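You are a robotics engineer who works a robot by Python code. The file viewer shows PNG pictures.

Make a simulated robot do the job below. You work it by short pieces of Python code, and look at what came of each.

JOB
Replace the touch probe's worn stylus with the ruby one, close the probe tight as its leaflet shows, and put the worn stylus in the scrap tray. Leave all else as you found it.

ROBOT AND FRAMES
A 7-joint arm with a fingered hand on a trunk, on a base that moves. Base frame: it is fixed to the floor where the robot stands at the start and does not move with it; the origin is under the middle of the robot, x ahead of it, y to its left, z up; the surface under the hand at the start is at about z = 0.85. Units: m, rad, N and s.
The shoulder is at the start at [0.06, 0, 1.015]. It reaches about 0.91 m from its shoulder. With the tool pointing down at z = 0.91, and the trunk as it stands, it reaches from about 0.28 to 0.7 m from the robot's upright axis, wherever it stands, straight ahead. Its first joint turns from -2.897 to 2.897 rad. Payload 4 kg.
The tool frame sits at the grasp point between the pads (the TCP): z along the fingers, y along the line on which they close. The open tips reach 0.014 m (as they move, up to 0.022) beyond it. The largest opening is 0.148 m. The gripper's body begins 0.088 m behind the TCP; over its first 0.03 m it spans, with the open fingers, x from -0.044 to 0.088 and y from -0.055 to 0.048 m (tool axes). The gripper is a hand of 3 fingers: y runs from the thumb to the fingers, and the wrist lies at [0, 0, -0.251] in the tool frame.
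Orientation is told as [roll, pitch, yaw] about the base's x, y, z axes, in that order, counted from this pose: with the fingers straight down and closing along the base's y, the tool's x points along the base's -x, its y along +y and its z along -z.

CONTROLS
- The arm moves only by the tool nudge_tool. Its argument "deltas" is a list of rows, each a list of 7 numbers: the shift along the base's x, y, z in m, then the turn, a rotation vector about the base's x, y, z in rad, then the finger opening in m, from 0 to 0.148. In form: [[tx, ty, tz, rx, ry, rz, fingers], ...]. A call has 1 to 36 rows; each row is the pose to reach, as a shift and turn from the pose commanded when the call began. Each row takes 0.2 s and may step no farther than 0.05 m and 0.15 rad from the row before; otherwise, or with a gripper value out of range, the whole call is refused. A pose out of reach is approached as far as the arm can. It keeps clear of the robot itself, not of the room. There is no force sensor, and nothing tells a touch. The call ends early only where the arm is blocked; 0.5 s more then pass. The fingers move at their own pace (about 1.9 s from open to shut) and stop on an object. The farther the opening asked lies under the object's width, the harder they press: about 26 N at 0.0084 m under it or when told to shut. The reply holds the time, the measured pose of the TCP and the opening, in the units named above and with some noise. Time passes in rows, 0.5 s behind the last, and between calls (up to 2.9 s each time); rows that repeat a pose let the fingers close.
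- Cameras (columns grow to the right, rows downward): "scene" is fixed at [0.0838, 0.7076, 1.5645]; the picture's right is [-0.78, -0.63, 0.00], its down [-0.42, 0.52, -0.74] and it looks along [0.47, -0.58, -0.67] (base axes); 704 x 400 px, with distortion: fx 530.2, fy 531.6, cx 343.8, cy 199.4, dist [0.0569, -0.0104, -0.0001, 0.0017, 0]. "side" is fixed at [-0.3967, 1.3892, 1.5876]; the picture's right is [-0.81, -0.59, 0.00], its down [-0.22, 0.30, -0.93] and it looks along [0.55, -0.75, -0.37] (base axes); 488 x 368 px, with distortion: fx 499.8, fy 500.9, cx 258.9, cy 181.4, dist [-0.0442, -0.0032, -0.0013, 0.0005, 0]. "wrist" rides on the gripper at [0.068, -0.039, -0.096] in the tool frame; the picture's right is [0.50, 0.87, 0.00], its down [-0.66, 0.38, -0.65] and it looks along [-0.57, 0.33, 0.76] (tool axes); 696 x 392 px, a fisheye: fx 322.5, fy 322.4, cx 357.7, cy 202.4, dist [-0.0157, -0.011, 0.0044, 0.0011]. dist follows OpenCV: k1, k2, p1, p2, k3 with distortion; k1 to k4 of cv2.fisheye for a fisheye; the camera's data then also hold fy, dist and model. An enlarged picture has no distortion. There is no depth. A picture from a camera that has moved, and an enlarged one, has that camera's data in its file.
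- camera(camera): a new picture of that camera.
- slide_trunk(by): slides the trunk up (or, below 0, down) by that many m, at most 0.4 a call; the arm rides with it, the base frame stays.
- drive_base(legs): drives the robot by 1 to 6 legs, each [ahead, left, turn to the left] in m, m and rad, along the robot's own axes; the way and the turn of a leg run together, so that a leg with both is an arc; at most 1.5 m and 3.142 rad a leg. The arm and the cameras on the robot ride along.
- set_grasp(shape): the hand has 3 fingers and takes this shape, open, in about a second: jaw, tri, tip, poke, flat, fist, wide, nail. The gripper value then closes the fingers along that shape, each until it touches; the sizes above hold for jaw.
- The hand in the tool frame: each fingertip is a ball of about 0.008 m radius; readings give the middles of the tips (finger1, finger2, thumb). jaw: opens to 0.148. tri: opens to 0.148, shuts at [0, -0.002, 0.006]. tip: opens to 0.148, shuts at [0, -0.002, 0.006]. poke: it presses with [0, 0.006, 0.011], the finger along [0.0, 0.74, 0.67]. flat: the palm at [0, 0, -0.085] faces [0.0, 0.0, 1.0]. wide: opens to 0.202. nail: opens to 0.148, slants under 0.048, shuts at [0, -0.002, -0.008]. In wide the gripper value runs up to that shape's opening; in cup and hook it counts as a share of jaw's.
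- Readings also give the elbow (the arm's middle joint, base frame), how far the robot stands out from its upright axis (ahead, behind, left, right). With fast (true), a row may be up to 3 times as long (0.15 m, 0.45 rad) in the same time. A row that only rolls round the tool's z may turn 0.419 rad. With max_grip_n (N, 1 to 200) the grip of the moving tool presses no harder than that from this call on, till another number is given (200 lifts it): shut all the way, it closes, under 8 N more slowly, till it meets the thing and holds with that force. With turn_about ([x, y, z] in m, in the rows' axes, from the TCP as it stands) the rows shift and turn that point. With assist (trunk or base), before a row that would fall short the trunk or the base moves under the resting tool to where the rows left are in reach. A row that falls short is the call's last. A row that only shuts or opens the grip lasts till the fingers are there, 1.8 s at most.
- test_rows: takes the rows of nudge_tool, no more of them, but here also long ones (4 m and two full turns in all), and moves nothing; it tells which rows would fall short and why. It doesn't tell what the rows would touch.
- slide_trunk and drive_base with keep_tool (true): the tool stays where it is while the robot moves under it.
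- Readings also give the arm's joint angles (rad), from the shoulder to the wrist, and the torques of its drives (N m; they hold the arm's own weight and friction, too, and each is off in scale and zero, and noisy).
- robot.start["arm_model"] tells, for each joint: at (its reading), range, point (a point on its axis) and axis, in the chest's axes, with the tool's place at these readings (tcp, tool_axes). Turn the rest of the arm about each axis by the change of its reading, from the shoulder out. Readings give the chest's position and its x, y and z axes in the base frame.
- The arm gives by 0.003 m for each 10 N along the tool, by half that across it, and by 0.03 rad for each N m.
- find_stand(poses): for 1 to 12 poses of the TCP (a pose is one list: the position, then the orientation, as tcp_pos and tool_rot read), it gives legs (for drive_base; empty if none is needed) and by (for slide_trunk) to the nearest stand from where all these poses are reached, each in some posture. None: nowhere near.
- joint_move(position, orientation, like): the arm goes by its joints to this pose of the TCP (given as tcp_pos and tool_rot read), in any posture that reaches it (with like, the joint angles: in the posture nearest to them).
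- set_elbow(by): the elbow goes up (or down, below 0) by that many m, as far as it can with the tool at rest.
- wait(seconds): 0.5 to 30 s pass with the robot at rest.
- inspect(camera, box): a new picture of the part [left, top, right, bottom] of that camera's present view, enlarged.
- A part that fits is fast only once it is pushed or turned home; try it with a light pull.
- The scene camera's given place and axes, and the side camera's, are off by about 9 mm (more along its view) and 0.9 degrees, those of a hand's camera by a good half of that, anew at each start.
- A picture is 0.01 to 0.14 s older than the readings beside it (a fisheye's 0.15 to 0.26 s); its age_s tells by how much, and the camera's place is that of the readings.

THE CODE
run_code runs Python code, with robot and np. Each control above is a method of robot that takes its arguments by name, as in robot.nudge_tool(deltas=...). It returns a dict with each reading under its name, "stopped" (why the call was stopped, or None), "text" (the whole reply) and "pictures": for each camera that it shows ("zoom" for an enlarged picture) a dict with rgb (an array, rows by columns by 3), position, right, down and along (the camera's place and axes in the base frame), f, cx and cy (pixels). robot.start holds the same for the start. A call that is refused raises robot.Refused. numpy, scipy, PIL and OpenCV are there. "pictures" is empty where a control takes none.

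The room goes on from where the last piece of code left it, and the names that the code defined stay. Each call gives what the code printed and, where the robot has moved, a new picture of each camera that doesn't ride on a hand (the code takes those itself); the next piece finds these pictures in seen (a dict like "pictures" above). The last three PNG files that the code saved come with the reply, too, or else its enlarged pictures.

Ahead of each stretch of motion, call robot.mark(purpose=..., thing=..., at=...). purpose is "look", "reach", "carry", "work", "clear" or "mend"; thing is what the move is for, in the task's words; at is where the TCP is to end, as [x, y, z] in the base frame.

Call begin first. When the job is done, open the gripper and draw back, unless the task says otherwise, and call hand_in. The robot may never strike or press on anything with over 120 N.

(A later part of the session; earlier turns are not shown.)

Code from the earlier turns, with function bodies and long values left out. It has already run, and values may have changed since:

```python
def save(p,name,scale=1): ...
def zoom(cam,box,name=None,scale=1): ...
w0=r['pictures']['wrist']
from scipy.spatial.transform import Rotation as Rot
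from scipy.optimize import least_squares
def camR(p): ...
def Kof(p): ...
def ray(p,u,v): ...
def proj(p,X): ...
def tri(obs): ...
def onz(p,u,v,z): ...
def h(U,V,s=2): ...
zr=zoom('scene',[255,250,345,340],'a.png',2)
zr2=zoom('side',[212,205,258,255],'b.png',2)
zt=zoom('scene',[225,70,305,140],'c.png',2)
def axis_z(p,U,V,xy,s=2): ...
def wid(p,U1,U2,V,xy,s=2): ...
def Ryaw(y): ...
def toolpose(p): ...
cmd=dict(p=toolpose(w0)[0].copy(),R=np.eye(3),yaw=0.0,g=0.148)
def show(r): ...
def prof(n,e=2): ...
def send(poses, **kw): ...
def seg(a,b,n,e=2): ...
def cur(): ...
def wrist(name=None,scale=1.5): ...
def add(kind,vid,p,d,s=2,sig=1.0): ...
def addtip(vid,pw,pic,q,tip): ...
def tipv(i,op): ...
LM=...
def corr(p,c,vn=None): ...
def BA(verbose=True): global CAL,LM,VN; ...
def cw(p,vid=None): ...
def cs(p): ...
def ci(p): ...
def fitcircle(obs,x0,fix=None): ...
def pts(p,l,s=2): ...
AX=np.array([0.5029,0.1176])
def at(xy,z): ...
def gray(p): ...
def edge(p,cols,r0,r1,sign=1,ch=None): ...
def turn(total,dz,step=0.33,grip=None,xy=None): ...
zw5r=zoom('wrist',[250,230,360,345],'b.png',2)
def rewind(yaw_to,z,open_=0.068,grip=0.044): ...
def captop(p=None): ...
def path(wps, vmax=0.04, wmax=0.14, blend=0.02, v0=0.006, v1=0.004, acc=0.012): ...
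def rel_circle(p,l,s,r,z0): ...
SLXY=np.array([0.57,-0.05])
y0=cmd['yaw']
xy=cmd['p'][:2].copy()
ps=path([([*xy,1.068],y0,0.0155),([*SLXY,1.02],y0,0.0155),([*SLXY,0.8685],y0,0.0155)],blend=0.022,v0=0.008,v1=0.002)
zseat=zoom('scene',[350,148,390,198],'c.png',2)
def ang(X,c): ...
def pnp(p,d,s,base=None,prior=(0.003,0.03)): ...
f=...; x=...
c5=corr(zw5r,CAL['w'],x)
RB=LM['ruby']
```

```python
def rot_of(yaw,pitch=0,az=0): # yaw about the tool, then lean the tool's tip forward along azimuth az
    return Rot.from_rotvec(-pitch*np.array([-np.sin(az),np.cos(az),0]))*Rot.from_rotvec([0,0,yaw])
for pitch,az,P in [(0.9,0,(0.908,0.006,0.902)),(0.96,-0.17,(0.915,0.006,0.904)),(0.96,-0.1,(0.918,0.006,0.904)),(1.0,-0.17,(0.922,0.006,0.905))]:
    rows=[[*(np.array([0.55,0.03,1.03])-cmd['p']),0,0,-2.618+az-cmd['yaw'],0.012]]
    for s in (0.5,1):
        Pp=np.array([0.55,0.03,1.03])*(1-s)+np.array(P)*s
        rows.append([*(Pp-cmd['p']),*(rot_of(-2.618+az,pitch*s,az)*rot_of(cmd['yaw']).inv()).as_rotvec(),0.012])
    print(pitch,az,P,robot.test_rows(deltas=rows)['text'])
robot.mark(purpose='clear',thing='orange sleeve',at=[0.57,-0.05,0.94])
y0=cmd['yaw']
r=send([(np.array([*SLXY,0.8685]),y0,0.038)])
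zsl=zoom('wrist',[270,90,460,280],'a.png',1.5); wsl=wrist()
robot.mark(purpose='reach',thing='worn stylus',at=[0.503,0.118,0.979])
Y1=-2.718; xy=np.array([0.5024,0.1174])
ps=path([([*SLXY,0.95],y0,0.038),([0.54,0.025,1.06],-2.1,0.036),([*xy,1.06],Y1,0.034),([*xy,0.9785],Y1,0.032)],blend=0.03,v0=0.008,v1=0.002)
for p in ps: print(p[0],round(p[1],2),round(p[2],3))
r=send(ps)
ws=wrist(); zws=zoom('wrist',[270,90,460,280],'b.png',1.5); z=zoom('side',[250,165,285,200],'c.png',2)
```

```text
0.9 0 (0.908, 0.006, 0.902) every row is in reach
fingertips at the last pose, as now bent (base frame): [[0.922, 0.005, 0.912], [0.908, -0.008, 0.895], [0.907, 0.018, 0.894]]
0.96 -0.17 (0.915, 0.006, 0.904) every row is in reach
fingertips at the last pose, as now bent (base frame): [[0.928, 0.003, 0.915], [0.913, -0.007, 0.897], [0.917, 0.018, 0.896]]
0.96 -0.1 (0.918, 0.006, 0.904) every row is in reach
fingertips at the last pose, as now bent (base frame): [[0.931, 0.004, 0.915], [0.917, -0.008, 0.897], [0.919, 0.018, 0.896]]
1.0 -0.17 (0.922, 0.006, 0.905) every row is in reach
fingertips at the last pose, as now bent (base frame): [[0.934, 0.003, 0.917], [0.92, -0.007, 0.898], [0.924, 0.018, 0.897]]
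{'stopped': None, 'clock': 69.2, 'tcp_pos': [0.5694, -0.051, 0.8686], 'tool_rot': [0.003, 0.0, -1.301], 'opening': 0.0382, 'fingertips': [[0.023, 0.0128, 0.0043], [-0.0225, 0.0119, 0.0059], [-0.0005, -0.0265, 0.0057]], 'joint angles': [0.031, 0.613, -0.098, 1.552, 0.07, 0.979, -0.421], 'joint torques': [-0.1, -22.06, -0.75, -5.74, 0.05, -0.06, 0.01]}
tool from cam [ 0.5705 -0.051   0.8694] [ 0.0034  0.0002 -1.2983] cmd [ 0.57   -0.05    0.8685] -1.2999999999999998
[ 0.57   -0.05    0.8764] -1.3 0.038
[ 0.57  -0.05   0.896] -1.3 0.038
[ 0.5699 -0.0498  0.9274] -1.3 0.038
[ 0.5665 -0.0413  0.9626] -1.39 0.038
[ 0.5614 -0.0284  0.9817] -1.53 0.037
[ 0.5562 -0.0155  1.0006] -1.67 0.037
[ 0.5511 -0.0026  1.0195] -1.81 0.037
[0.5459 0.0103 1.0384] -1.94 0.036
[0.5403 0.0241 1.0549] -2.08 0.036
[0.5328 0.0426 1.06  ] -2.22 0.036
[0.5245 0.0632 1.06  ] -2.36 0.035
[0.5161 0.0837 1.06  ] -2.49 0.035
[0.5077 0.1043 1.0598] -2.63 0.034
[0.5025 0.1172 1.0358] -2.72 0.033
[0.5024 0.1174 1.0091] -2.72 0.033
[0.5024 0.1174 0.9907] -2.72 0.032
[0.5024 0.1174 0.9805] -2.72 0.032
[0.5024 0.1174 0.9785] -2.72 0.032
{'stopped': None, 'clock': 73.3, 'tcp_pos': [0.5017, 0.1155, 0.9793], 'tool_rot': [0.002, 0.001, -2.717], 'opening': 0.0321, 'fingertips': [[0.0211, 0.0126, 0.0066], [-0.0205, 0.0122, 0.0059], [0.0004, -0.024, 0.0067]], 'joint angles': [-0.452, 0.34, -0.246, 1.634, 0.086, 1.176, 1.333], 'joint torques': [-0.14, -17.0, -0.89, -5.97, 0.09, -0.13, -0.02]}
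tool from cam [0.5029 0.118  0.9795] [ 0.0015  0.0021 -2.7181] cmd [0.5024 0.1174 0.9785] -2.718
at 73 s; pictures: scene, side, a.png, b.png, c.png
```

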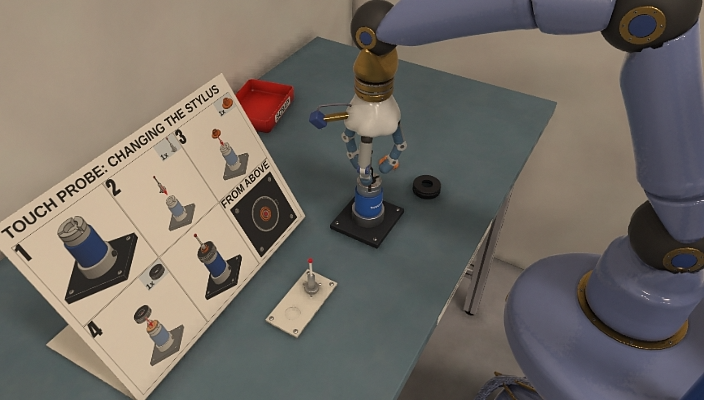

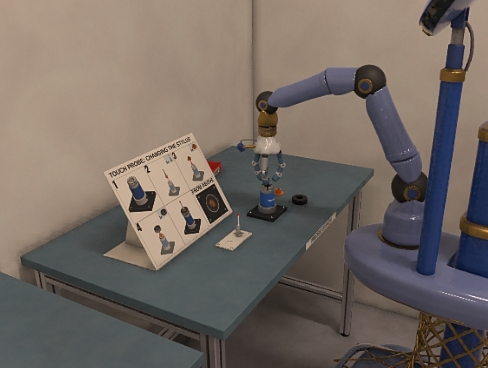

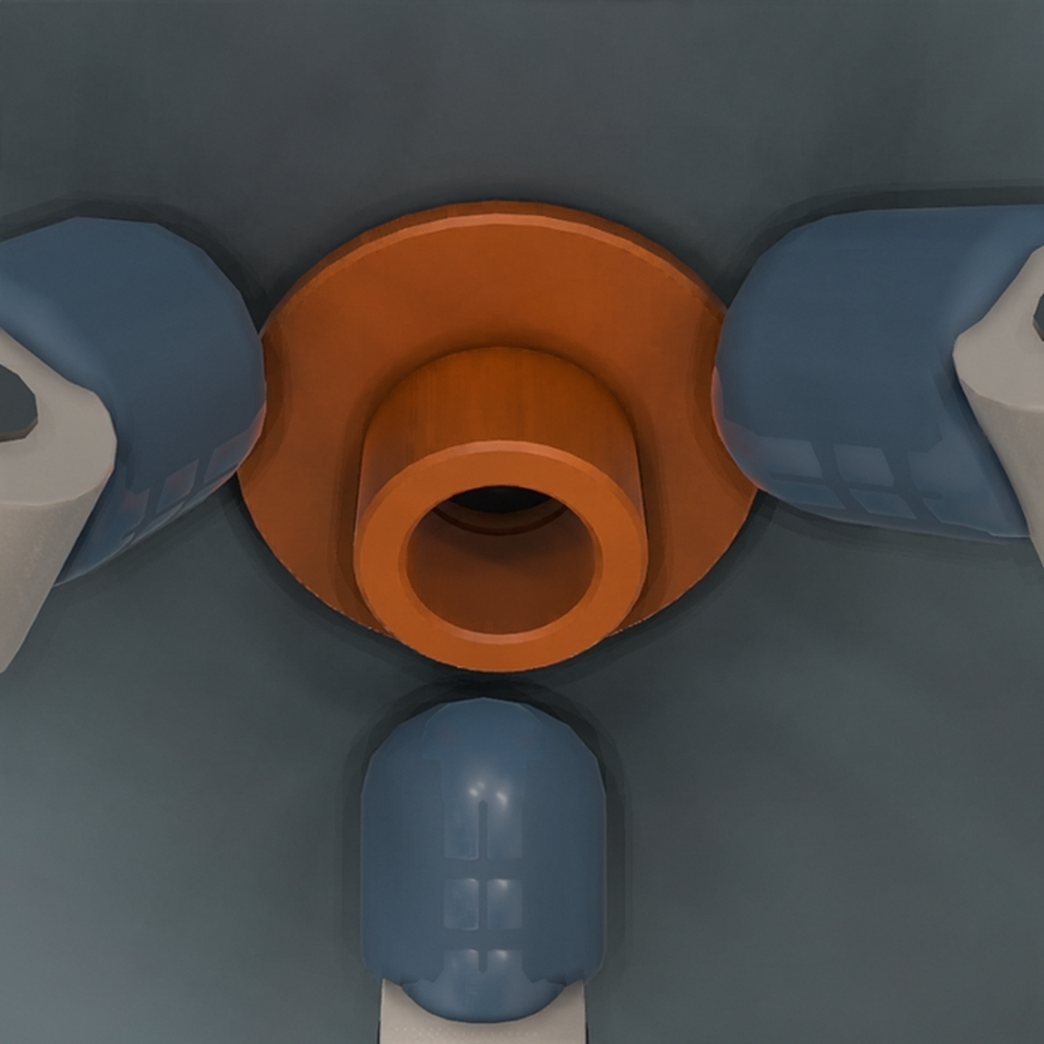

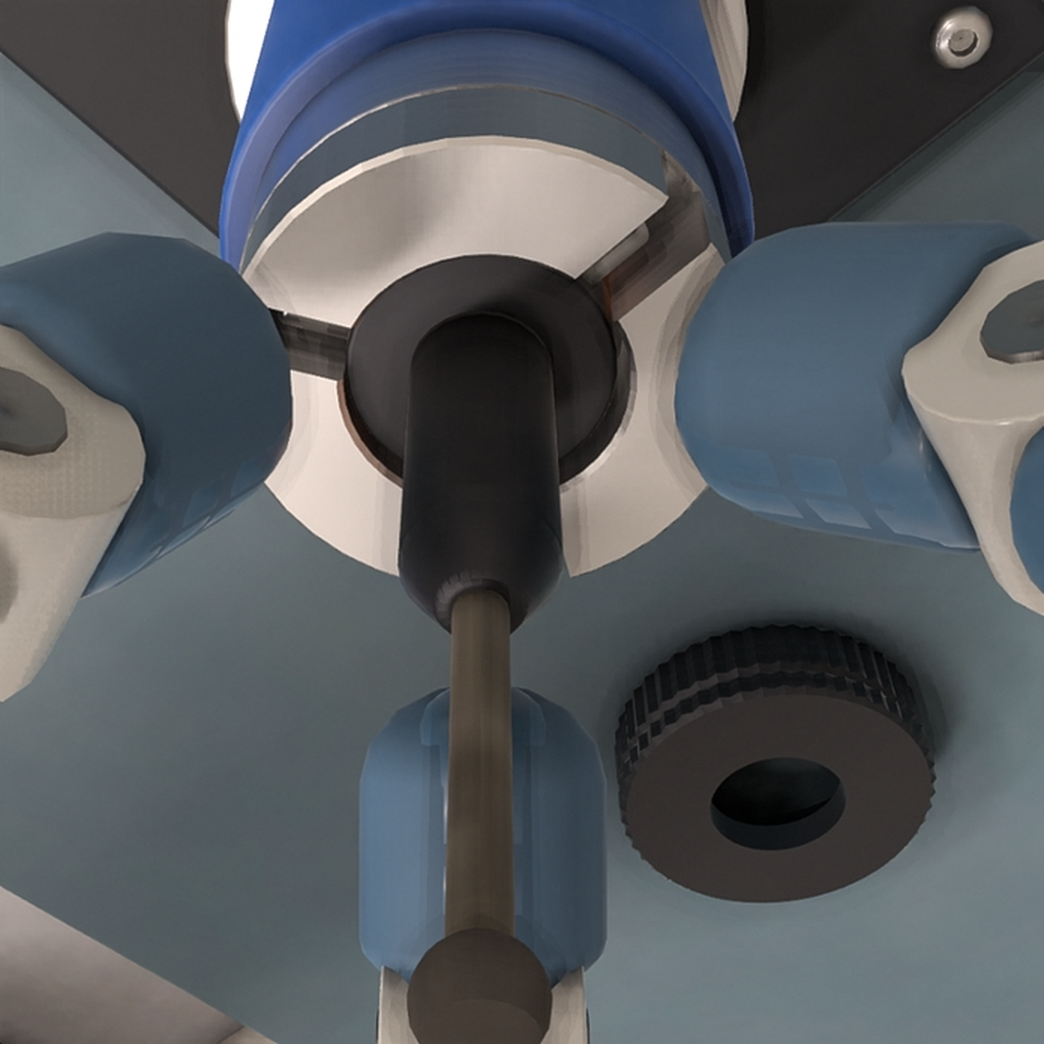

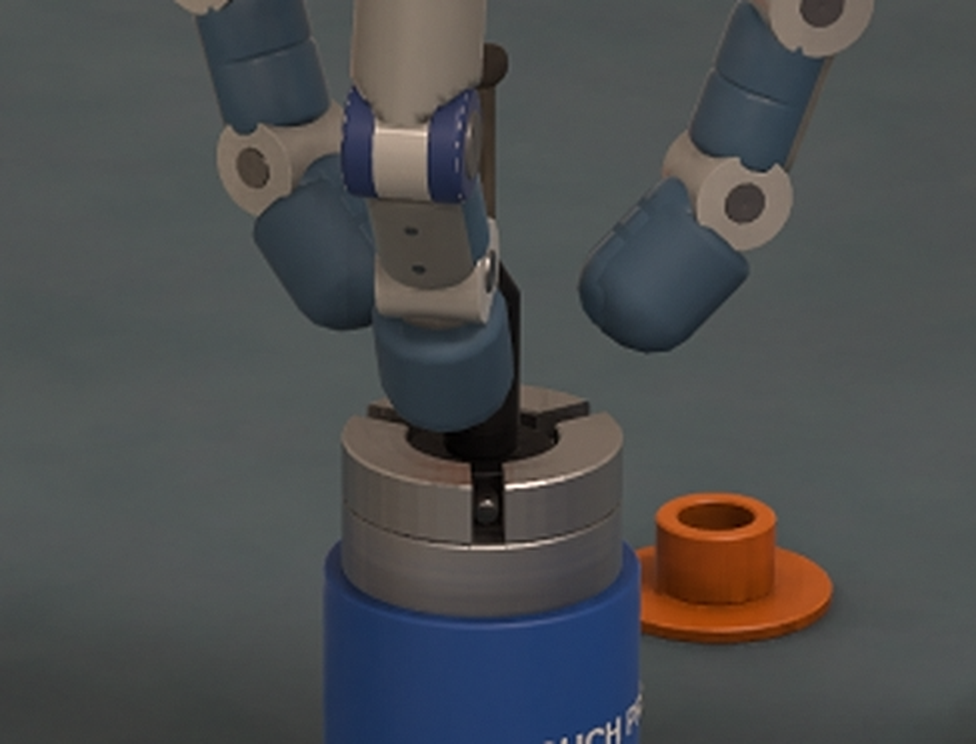

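```python
print('sleeve rest',rel_circle(zsl,[(354,558),(648,558),(500,440),(500,672)],1.5,0.0105,0.868))
print('seat rel',rel_circle(zws,[(485,137),(300,203),(620,168),(330,548),(640,548)],1.5,0.0217,0.955))
xy=cmd['p'][:2].copy(); G=0.0055
r=send([(cmd['p'].copy(),Y1,G)])
zg=zoom('wrist',[270,90,460,280],'a.png',1.5)
robot.mark(purpose='carry',thing='worn stylus to the scrap tray',at=[0.918,0.006,0.904])
r=send([(np.array([*xy,z]),Y1,G) for z in (0.981,0.987,0.996,1.005)])
zg2=zoom('wrist',[270,90,460,280],'b.png',1.5); z=zoom('side',[250,160,285,195],'c.png',2)
```

```text
sleeve rest (array([ 0.0002, -0.0004, -0.0016]), array([ 0.5707, -0.0514,  0.8678]), array([-0.03, -0.03,  0.04,  0.03, -0.  ]))
seat rel (array([-0.0015, -0.    , -0.0254]), array([0.5014, 0.1179, 0.9541]), array([ 0.  , -0.02,  0.01,  0.01, -0.01, -0.  ]))
{'stopped': None, 'clock': 74.8, 'tcp_pos': [0.5017, 0.1155, 0.9793], 'tool_rot': [0.002, 0.001, -2.717], 'opening': 0.01, 'fingertips': [[0.0091, 0.0057, 0.0045], [-0.01, 0.0057, 0.0053], [-0.0003, -0.0117, 0.0053]], 'joint angles': [-0.452, 0.34, -0.246, 1.634, 0.086, 1.176, 1.333], 'joint torques': [-0.07, -17.58, -1.11, -6.28, 0.08, -0.08, 0.01]}
{'stopped': None, 'clock': 76.0, 'tcp_pos': [0.5025, 0.1169, 1.0066], 'tool_rot': [0.002, 0.002, -2.717], 'opening': 0.0099, 'fingertips': [[0.0091, 0.0057, 0.0045], [-0.01, 0.0057, 0.0053], [-0.0003, -0.0117, 0.0053]], 'joint angles': [-0.454, 0.318, -0.246, 1.58, 0.079, 1.251, 1.34], 'joint torques': [-0.21, -17.61, -0.95, -6.5, 0.03, -0.02, 0.03]}
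at 76 s; pictures: scene, side, a.png, b.png, c.png
```

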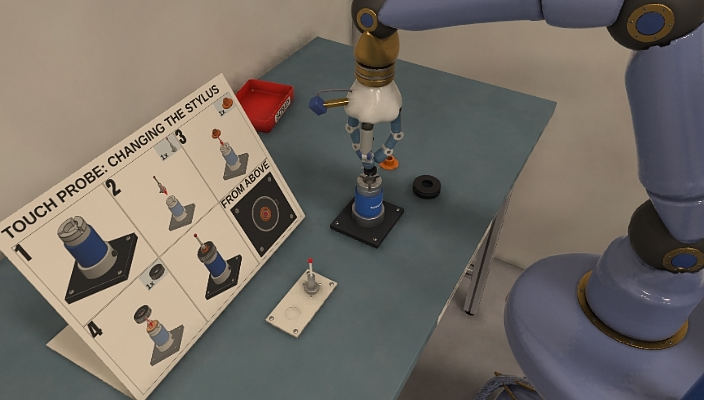

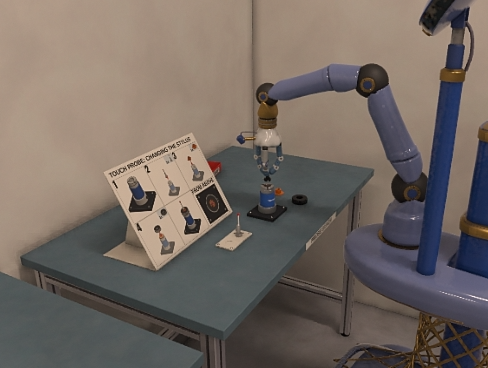

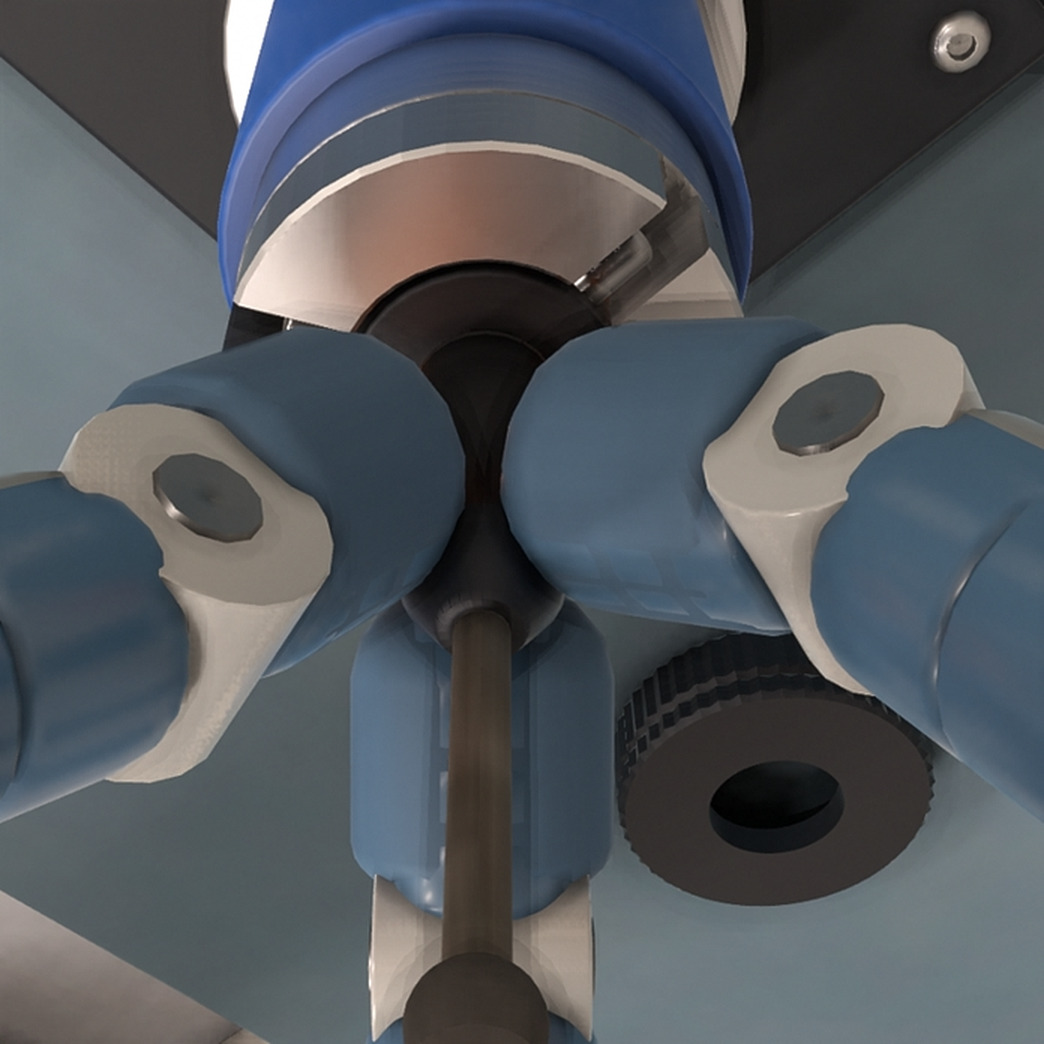

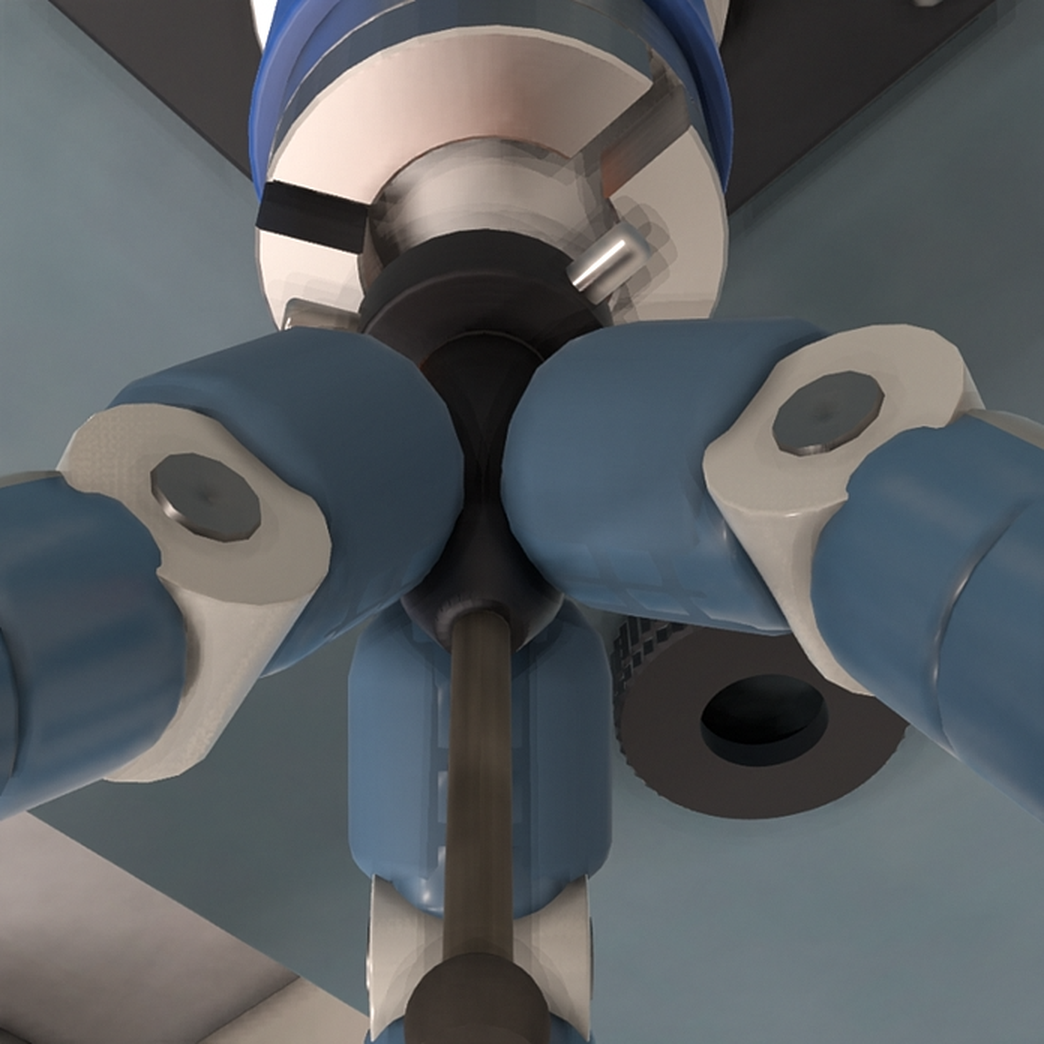

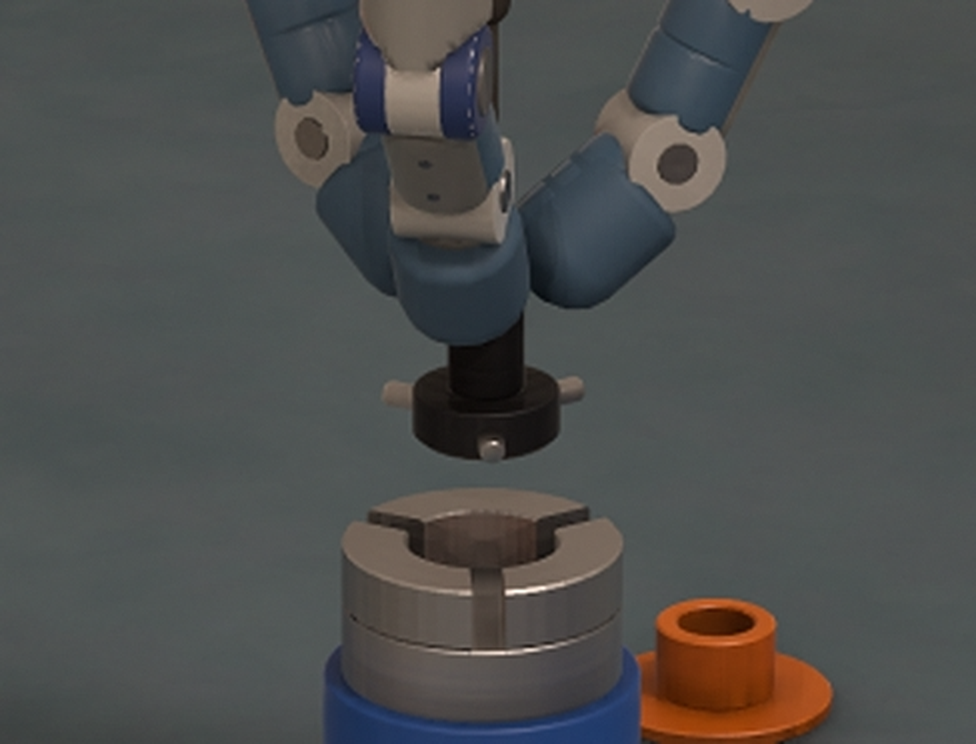

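```python
cmdR=rot_of(cmd['yaw'])
def sendR(poses,test=False,**kw):
    global cmdR
    rows=[[float(v) for v in [*(np.array(p)-cmd['p']),*(R_*cmdR.inv()).as_rotvec(),g]] for p,R_,g in poses]
    if test: return robot.test_rows(deltas=rows)['text']
    r=robot.nudge_tool(deltas=rows,**kw)
    cmd['p']=np.array(poses[-1][0],float); cmdR=poses[-1][1]; cmd['g']=poses[-1][2]; show(r); return r
AZ=-0.1
ysave=cmd['yaw']; cmd['yaw']=0.0   # path() plans the lean in its angle slot
ps=path([([0.60,0.04,1.03],0.25,G),([0.88,0.008,0.975],0.92,G),([0.917,0.006,0.914],0.96,G)],blend=0.05,v0=0.01,v1=0.003)
cmd['yaw']=ysave
poses=[(p,rot_of(Y1,t,AZ),g) for p,t,g in ps]
for p in ps: print(p[0],round(p[1],2))
t=sendR(poses,test=True); print(t)
if t.startswith('every row'):
    r=sendR(poses)
    z=zoom('scene',[215,40,345,150],'a.png',2); wt=wrist('b.png'); z=zoom('side',[195,125,265,185],'c.png',2)
```

```text
[0.51   0.1114 1.0069] 0.02
[0.5266 0.0982 1.0112] 0.06
[0.5523 0.0778 1.0178] 0.13
[0.5839 0.0554 1.0241] 0.21
[0.6201 0.0402 1.0244] 0.3
[0.6583 0.0333 1.0186] 0.39
[0.6967 0.029  1.011 ] 0.48
[0.7351 0.0246 1.0035] 0.57
[0.7734 0.0202 0.9959] 0.67
[0.8118 0.0158 0.9884] 0.76
[0.85   0.0115 0.9798] 0.85
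[0.8819 0.0082 0.9639] 0.91
[0.8996 0.0069 0.9428] 0.94
[0.9097 0.0064 0.9261] 0.95
[0.9155 0.0061 0.9165] 0.96
[0.917 0.006 0.914] 0.96
every row is in reach
fingertips at the last pose, as now bent (base frame): [[0.927, 0.005, 0.92], [0.916, -0.005, 0.907], [0.919, 0.015, 0.907]]
{'stopped': None, 'clock': 79.6, 'tcp_pos': [0.9158, 0.0051, 0.9139], 'tool_rot': [0.615, 0.787, -2.459], 'opening': 0.0099, 'fingertips': [[0.0091, 0.0057, 0.0045], [-0.01, 0.0057, 0.0053], [-0.0003, -0.0117, 0.0053]], 'joint angles': [-0.119, 1.241, -0.3, 0.557, 0.169, 0.414, 1.194], 'joint torques': [0.14, -30.4, -1.6, -7.46, 0.04, -0.82, -0.01]}
tool from cam [0.9155 0.0042 0.9134] [ 0.6156  0.787  -2.4567] cmd [0.917 0.006 0.914] -2.718
at 80 s; pictures: scene, side, a.png, b.png, c.png
```

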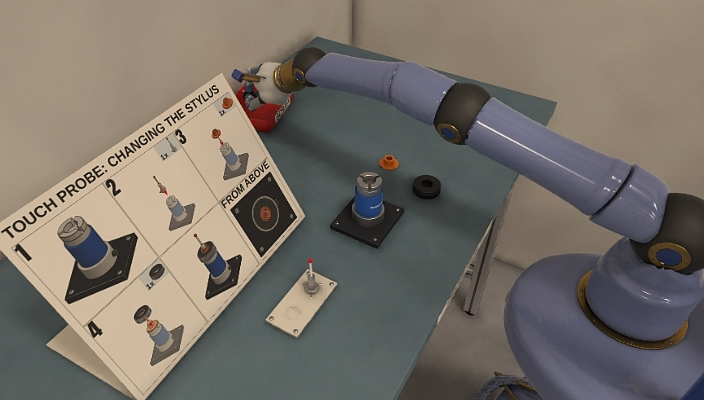

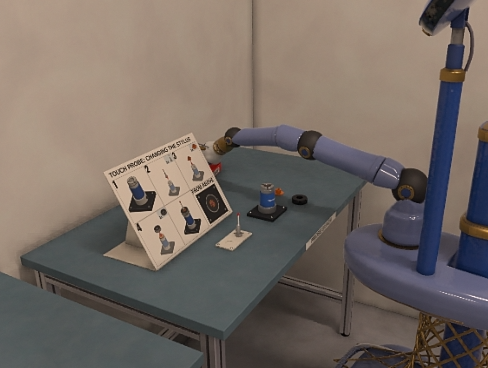

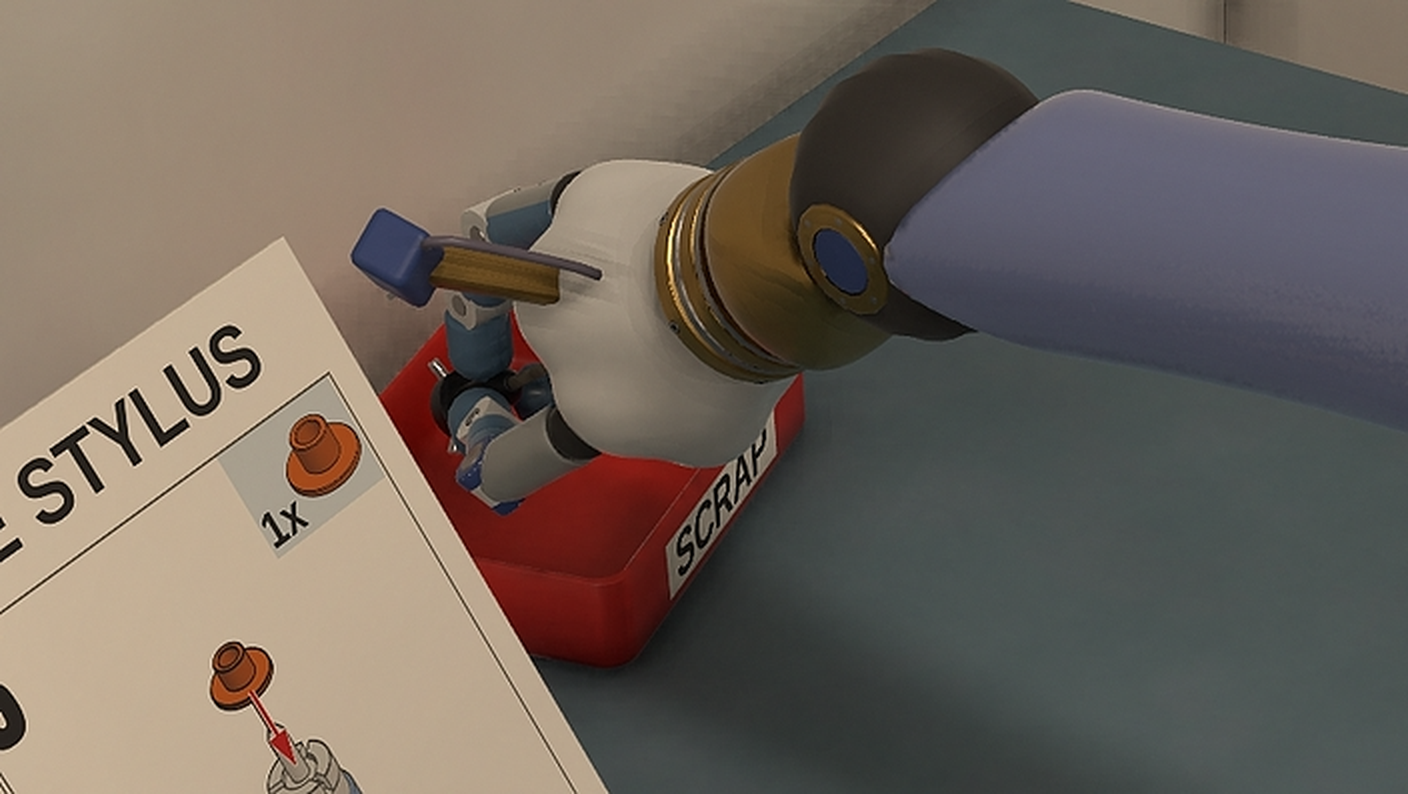

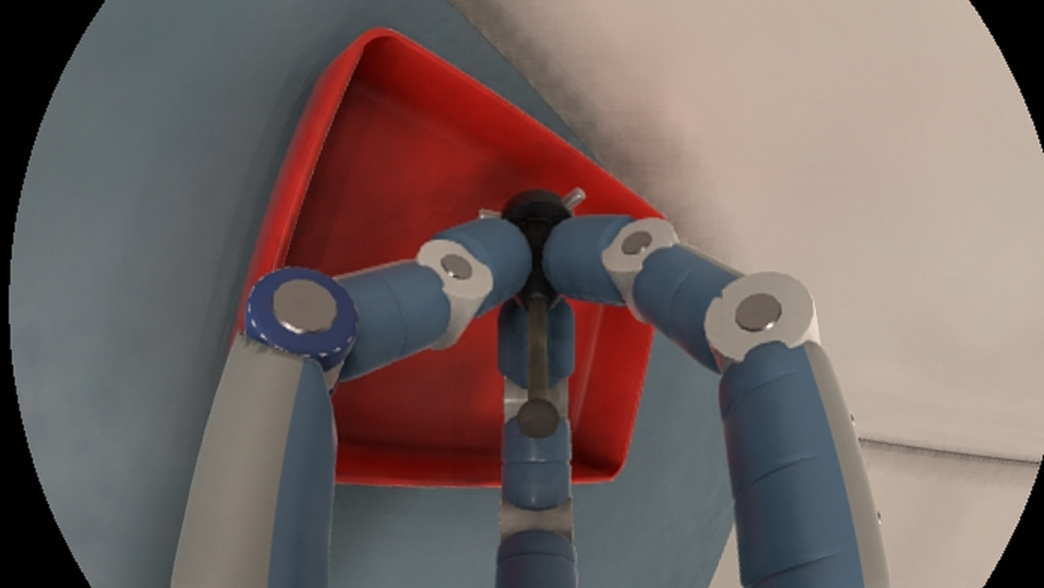

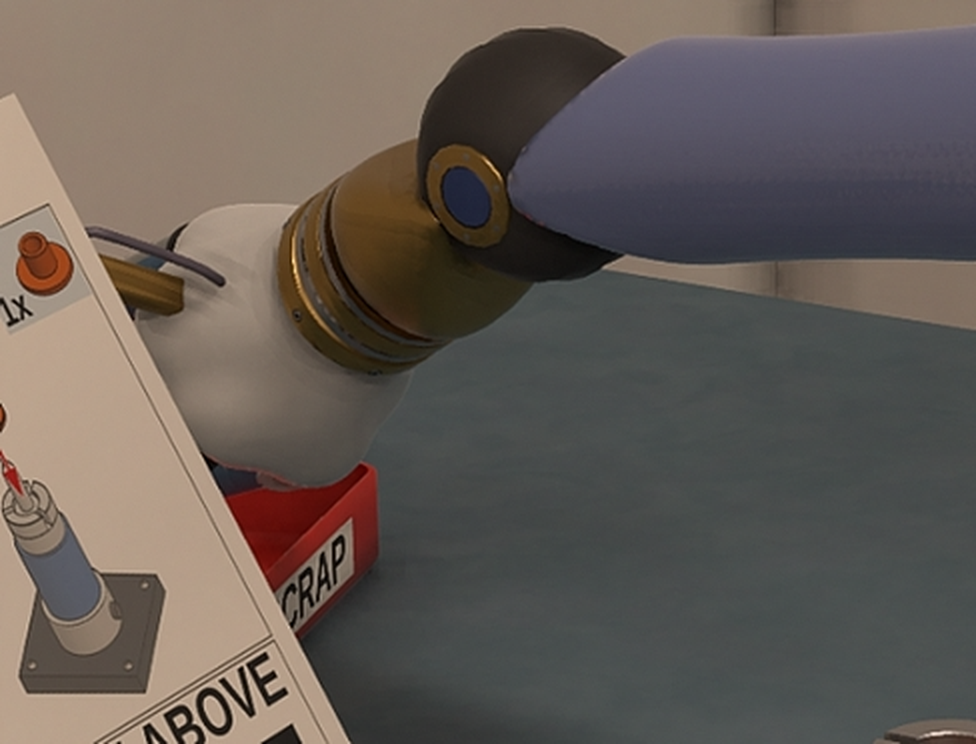

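```python
Rt_=rot_of(Y1,0.96,AZ); P=np.array([0.916,0.005,0.9045])
r=sendR([(np.array([0.9165,0.0055,0.908]),Rt_,G),(P,Rt_,G),(P,Rt_,G)])
robot.mark(purpose='clear',thing='worn stylus in the scrap tray',at=[0.916,0.005,0.905])
r=sendR([(P,Rt_,0.036)])
z=zoom('scene',[225,60,305,140],'a.png',2); wt=wrist('b.png')
```

```text
{'stopped': None, 'clock': 80.3, 'tcp_pos': [0.9168, 0.003, 0.9056], 'tool_rot': [0.615, 0.787, -2.459], 'opening': 0.0099, 'fingertips': [[0.0091, 0.0057, 0.0045], [-0.01, 0.0057, 0.0053], [-0.0003, -0.0117, 0.0053]], 'joint angles': [-0.12, 1.246, -0.297, 0.579, 0.171, 0.387, 1.19], 'joint torques': [0.05, -31.44, -1.82, -6.98, 0.03, -0.77, 0.0]}
{'stopped': None, 'clock': 81.8, 'tcp_pos': [0.9167, 0.0029, 0.906], 'tool_rot': [0.615, 0.787, -2.459], 'opening': 0.0368, 'fingertips': [[0.0225, 0.0129, 0.0061], [-0.0223, 0.0127, 0.0061], [0.0001, -0.0249, 0.0047]], 'joint angles': [-0.12, 1.244, -0.297, 0.579, 0.171, 0.387, 1.19], 'joint torques': [-0.07, -30.67, -2.01, -7.01, 0.03, -0.7, 0.05]}
tool from cam [0.9151 0.004  0.9046] [ 0.6147  0.7866 -2.4571] cmd [0.916  0.005  0.9045] -2.718
at 82 s; pictures: scene, side, a.png, b.png
```

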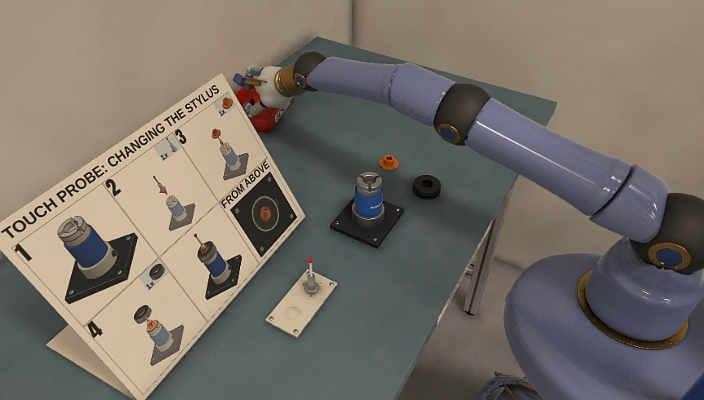

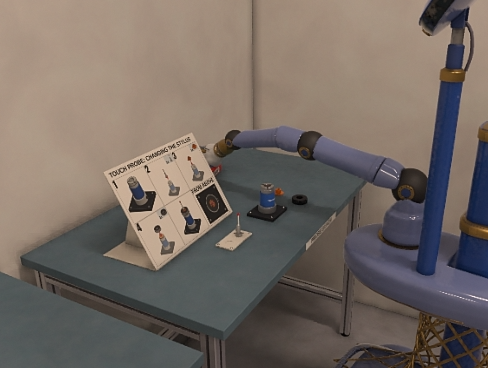

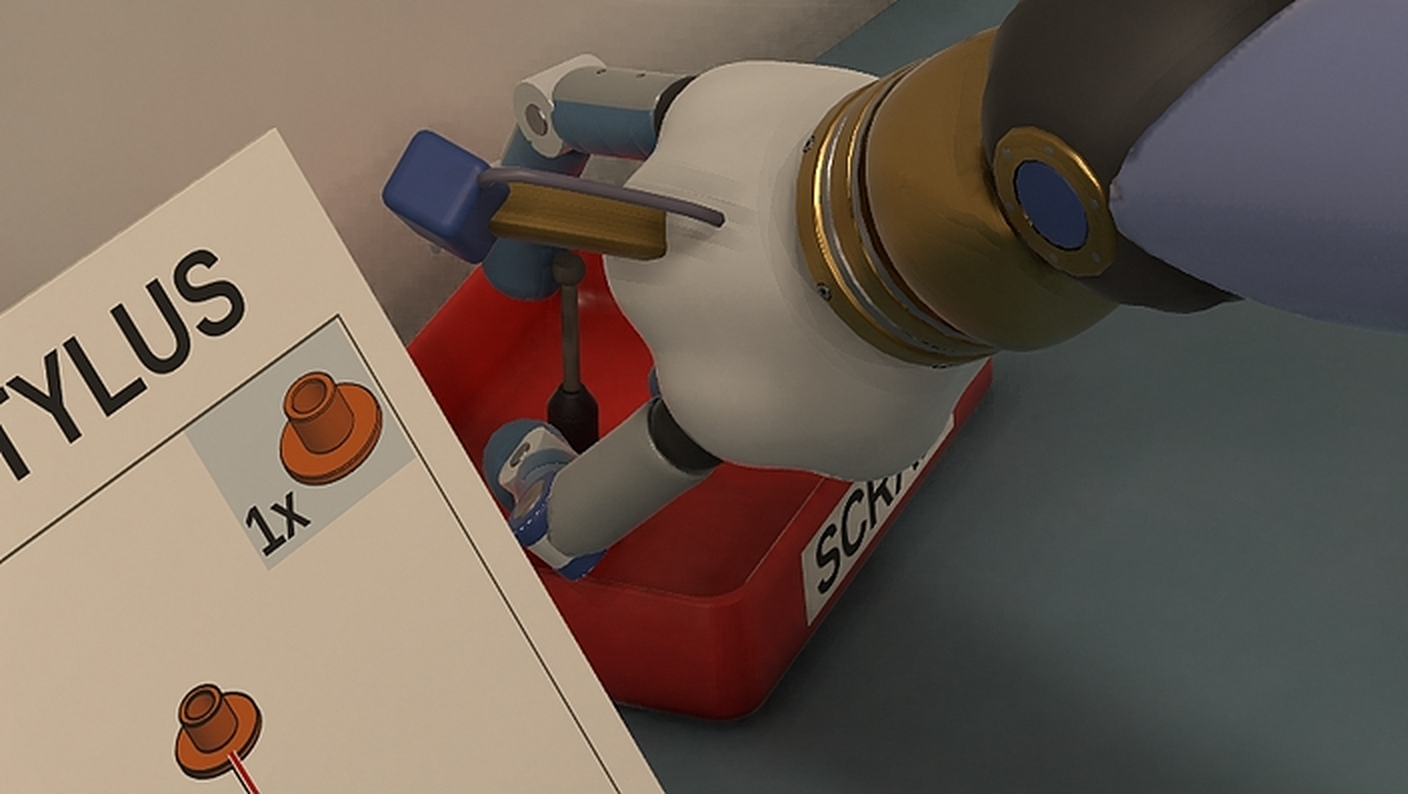

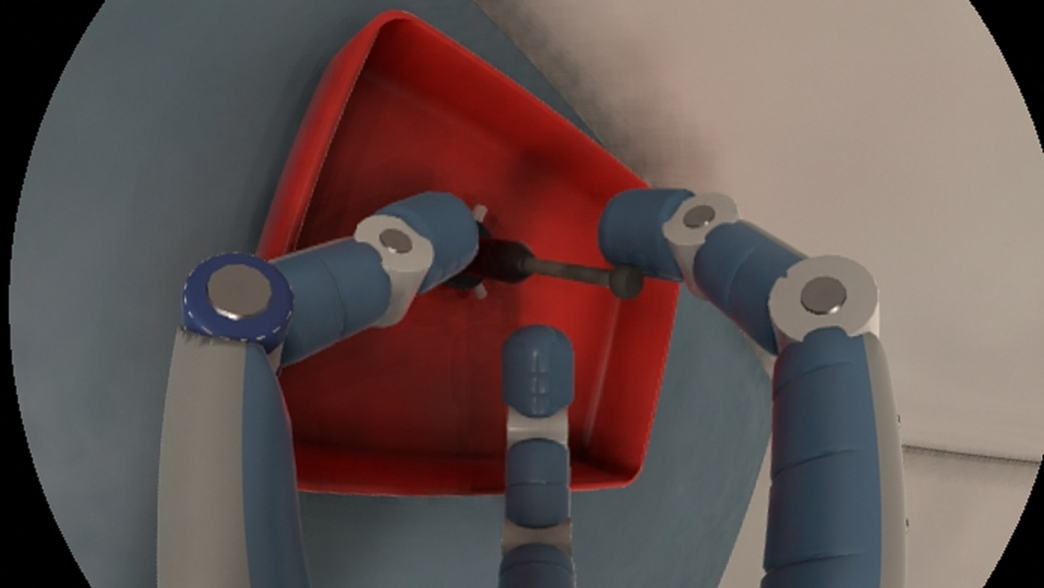

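```python
print(tri([(cs(z),*h(568,269)),(cw(wt),*h(626,282,1.5))]))
print(tri([(cs(z),*h(572,388)),(cw(wt),*h(528,264,1.5))]))
P_,Rt=toolpose(wt)
for i in range(3): print(P_+Rt@np.array(tipv(i,0.036)))
Y2=0.663
ysave=cmd['yaw']; 
# retreat: up first, then back, righting the hand and turning it for the ruby stylus
def path6(W,vmax=0.04,wmax=0.14,blend=0.03,v0=0.006,v1=0.003,acc=0.012):
    Q=np.array(W,float) # x,y,z,yaw,pitch,grip
    def L(a,b): return max(np.linalg.norm((a-b)[:3]),np.hypot(a[3]-b[3],a[4]-b[4])*vmax/wmax)
    P_=[Q[0]]
    for i in range(1,len(Q)-1):
        l0,l1=L(Q[i-1],Q[i]),L(Q[i],Q[i+1]); a=Q[i]+(Q[i-1]-Q[i])*min(blend/l0,.45); b=Q[i]+(Q[i+1]-Q[i])*min(blend/l1,.45)
        for t in np.linspace(0,1,12): P_.append((1-t)**2*a+2*t*(1-t)*Q[i]+t*t*b)
    P_.append(Q[-1]); P_=np.array(P_)
    s=np.concatenate([[0],np.cumsum([L(a,b) for a,b in zip(P_[:-1],P_[1:])])]); T=s[-1]; n=1
    while True:
        i=np.arange(n); v=np.minimum(vmax,np.minimum(v0+acc*i,v1+acc*0.7*(n-1-i)))
        if v.sum()>=T: break
        n+=1
    ss=np.cumsum(v)/v.sum()*T
    return np.stack([np.interp(ss,s,P_[:,k]) for k in range(6)],1)
W=[[*cmd['p'],Y1,0.96,0.036],[0.912,0.005,0.965,Y1,0.99,0.036],[0.62,0.04,1.04,-1.0,0.30,0.036],[0.485,0.22,1.02,0.35,0.0,0.036],[0.4754,0.3072,0.975,Y2,0,0.034],[0.4754,0.3072,0.935,Y2,0,0.034]]
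Q=path6(W,v1=0.002); print(len(Q)); print(Q.round(3))
posesB=[(q[:3],rot_of(q[3],q[4],AZ),q[5]) for q in Q]
print(sendR(posesB[:36],test=True))
```

```text
(array([0.9104, 0.0145, 0.9364]), [0.0004915956004751845, 0.0004915956004750085])
(array([0.9186, 0.01  , 0.901 ]), [0.0007632939025584938, 0.0007632939025582289])
[0.9349 0.002  0.9223]
[ 0.9103 -0.0181  0.8904]
[0.9148 0.0267 0.8905]
32
[[ 0.916  0.005  0.91  -2.718  0.963  0.036]
 [ 0.914  0.005  0.928 -2.718  0.972  0.036]
 [ 0.909  0.005  0.958 -2.698  0.978  0.036]
 [ 0.887  0.008  0.971 -2.57   0.931  0.036]
 [ 0.865  0.011  0.977 -2.441  0.879  0.036]
 [ 0.843  0.013  0.983 -2.311  0.827  0.036]
 [ 0.821  0.016  0.988 -2.182  0.775  0.036]
 [ 0.799  0.019  0.994 -2.053  0.723  0.036]
 [ 0.777  0.021  1.    -1.923  0.671  0.036]
 [ 0.755  0.024  1.005 -1.794  0.619  0.036]
 [ 0.733  0.026  1.011 -1.664  0.567  0.036]
 [ 0.711  0.029  1.017 -1.535  0.515  0.036]
 [ 0.689  0.032  1.022 -1.406  0.463  0.036]
 [ 0.667  0.034  1.028 -1.276  0.411  0.036]
 [ 0.645  0.037  1.034 -1.147  0.359  0.036]
 [ 0.624  0.042  1.038 -1.016  0.31   0.036]
 [ 0.608  0.056  1.038 -0.882  0.274  0.036]
 [ 0.595  0.074  1.036 -0.746  0.243  0.036]
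 [ 0.581  0.092  1.034 -0.609  0.213  0.036]
 [ 0.567  0.11   1.032 -0.473  0.183  0.036]
 [ 0.554  0.128  1.03  -0.337  0.153  0.036]
 [ 0.54   0.147  1.028 -0.201  0.122  0.036]
 [ 0.526  0.165  1.026 -0.065  0.092  0.036]
 [ 0.513  0.183  1.024  0.071  0.062  0.036]
 [ 0.499  0.201  1.022  0.207  0.032  0.036]
 [ 0.487  0.222  1.017  0.344  0.006  0.036]
 [ 0.481  0.256  1.001  0.479  0.     0.035]
 [ 0.478  0.287  0.985  0.591  0.     0.034]
 [ 0.476  0.305  0.966  0.657  0.     0.034]
 [ 0.475  0.307  0.947  0.663  0.     0.034]
 [ 0.475  0.307  0.937  0.663  0.     0.034]
 [ 0.475  0.307  0.935  0.663  0.     0.034]]
would fall short: row 27, 28, 29, 30, 31, 32 (row 27: joint 6, 7 at its end (1 is at the shoulder); short by 0.008 m and 1.047 rad; another posture of the arm reaches the last pose; with assist the robot looks for a place from which the rows are in reach)
fingertips at the last pose, as now bent (base frame): [[0.45, 0.303, 0.93], [0.484, 0.33, 0.93], [0.49, 0.287, 0.931]]
at 82 s; pictures: scene, side
```

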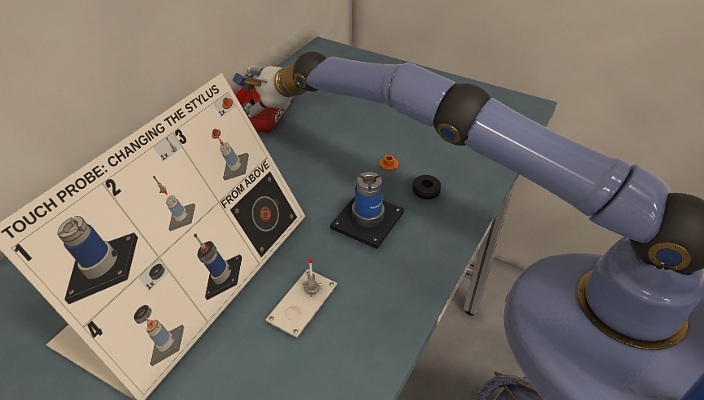

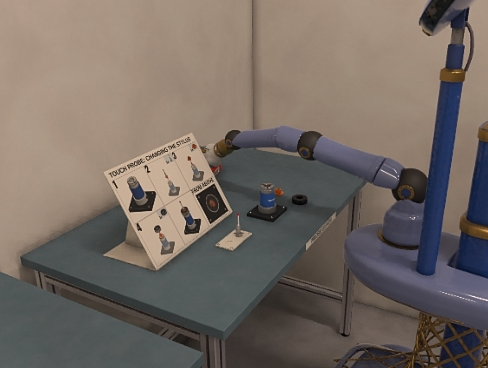

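```python
def sendR(poses,test=False,**kw):
    global cmdR
    rows=[];prev=np.zeros(3)
    for p,R_,g in poses:
        rv=(R_*cmdR.inv()).as_rotvec(); n=np.linalg.norm(rv)
        if n>1e-9:
            alt=rv*(1-2*np.pi/n)
            if np.linalg.norm(alt-prev)<np.linalg.norm(rv-prev): rv=alt
        prev=rv; rows.append([float(v) for v in [*(np.array(p)-cmd['p']),*rv,g]])
    if test: return robot.test_rows(deltas=rows)['text']
    r=robot.nudge_tool(deltas=rows,**kw)
    cmd['p']=np.array(poses[-1][0],float); cmdR=poses[-1][1]; cmd['g']=poses[-1][2]; show(r); return r
RXY=np.array([0.4754,0.3074])
W=[[*cmd['p'],Y1,0.96,0.036],[0.912,0.005,0.967,Y1,0.99,0.055],[0.62,0.04,1.04,-1.0,0.30,0.045],[0.485,0.22,1.02,0.35,0.0,0.036],[*RXY,0.975,Y2,0,0.034],[*RXY,0.888,Y2,0,0.032]]
Q=path6(W,v1=0.002); print(len(Q)); print(Q[-8:].round(3))
posesB=[(q[:3],rot_of(q[3],q[4],AZ),q[5]) for q in Q]
t=sendR(posesB,test=True); print(t)
if t.startswith('every row'):
    robot.mark(purpose='reach',thing='ruby stylus',at=[0.475,0.307,0.888])
    r=sendR(posesB); cmd['yaw']=Y2
    wr=wrist(); zwr=zoom('wrist',[270,70,460,260],'a.png',1.5); zsr=zoom('scene',[285,250,340,305],'b.png',1.5); z=zoom('scene',[225,70,305,140],'c.png',1.5)
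```

```text
34
[[0.485 0.23  1.014 0.381 0.003 0.036]
 [0.48  0.264 0.997 0.509 0.    0.035]
 [0.477 0.297 0.977 0.625 0.    0.034]
 [0.475 0.307 0.945 0.663 0.    0.033]
 [0.475 0.307 0.918 0.663 0.    0.033]
 [0.475 0.307 0.9   0.663 0.    0.032]
 [0.475 0.307 0.89  0.663 0.    0.032]
 [0.475 0.307 0.888 0.663 0.    0.032]]
every row is in reach
fingertips at the last pose, as now bent (base frame): [[0.45, 0.304, 0.883], [0.484, 0.331, 0.883], [0.49, 0.287, 0.884]]
{'stopped': None, 'clock': 88.9, 'tcp_pos': [0.4752, 0.3074, 0.8893], 'tool_rot': [0.004, -0.002, 0.664], 'opening': 0.0316, 'fingertips': [[0.0211, 0.0117, 0.0055], [-0.0211, 0.0113, 0.0059], [-0.0003, -0.0233, 0.0063]], 'joint angles': [-0.298, 0.646, 0.497, 1.51, -0.328, 1.068, -1.365], 'joint torques': [0.13, -22.22, 2.66, -5.41, -0.01, -0.1, 0.05]}
tool from cam [0.4759 0.3085 0.8889] [ 0.0049 -0.0024  0.6629] cmd [0.4754 0.3074 0.888 ] 0.663
at 89 s; pictures: scene, side, a.png, b.png, c.png
```

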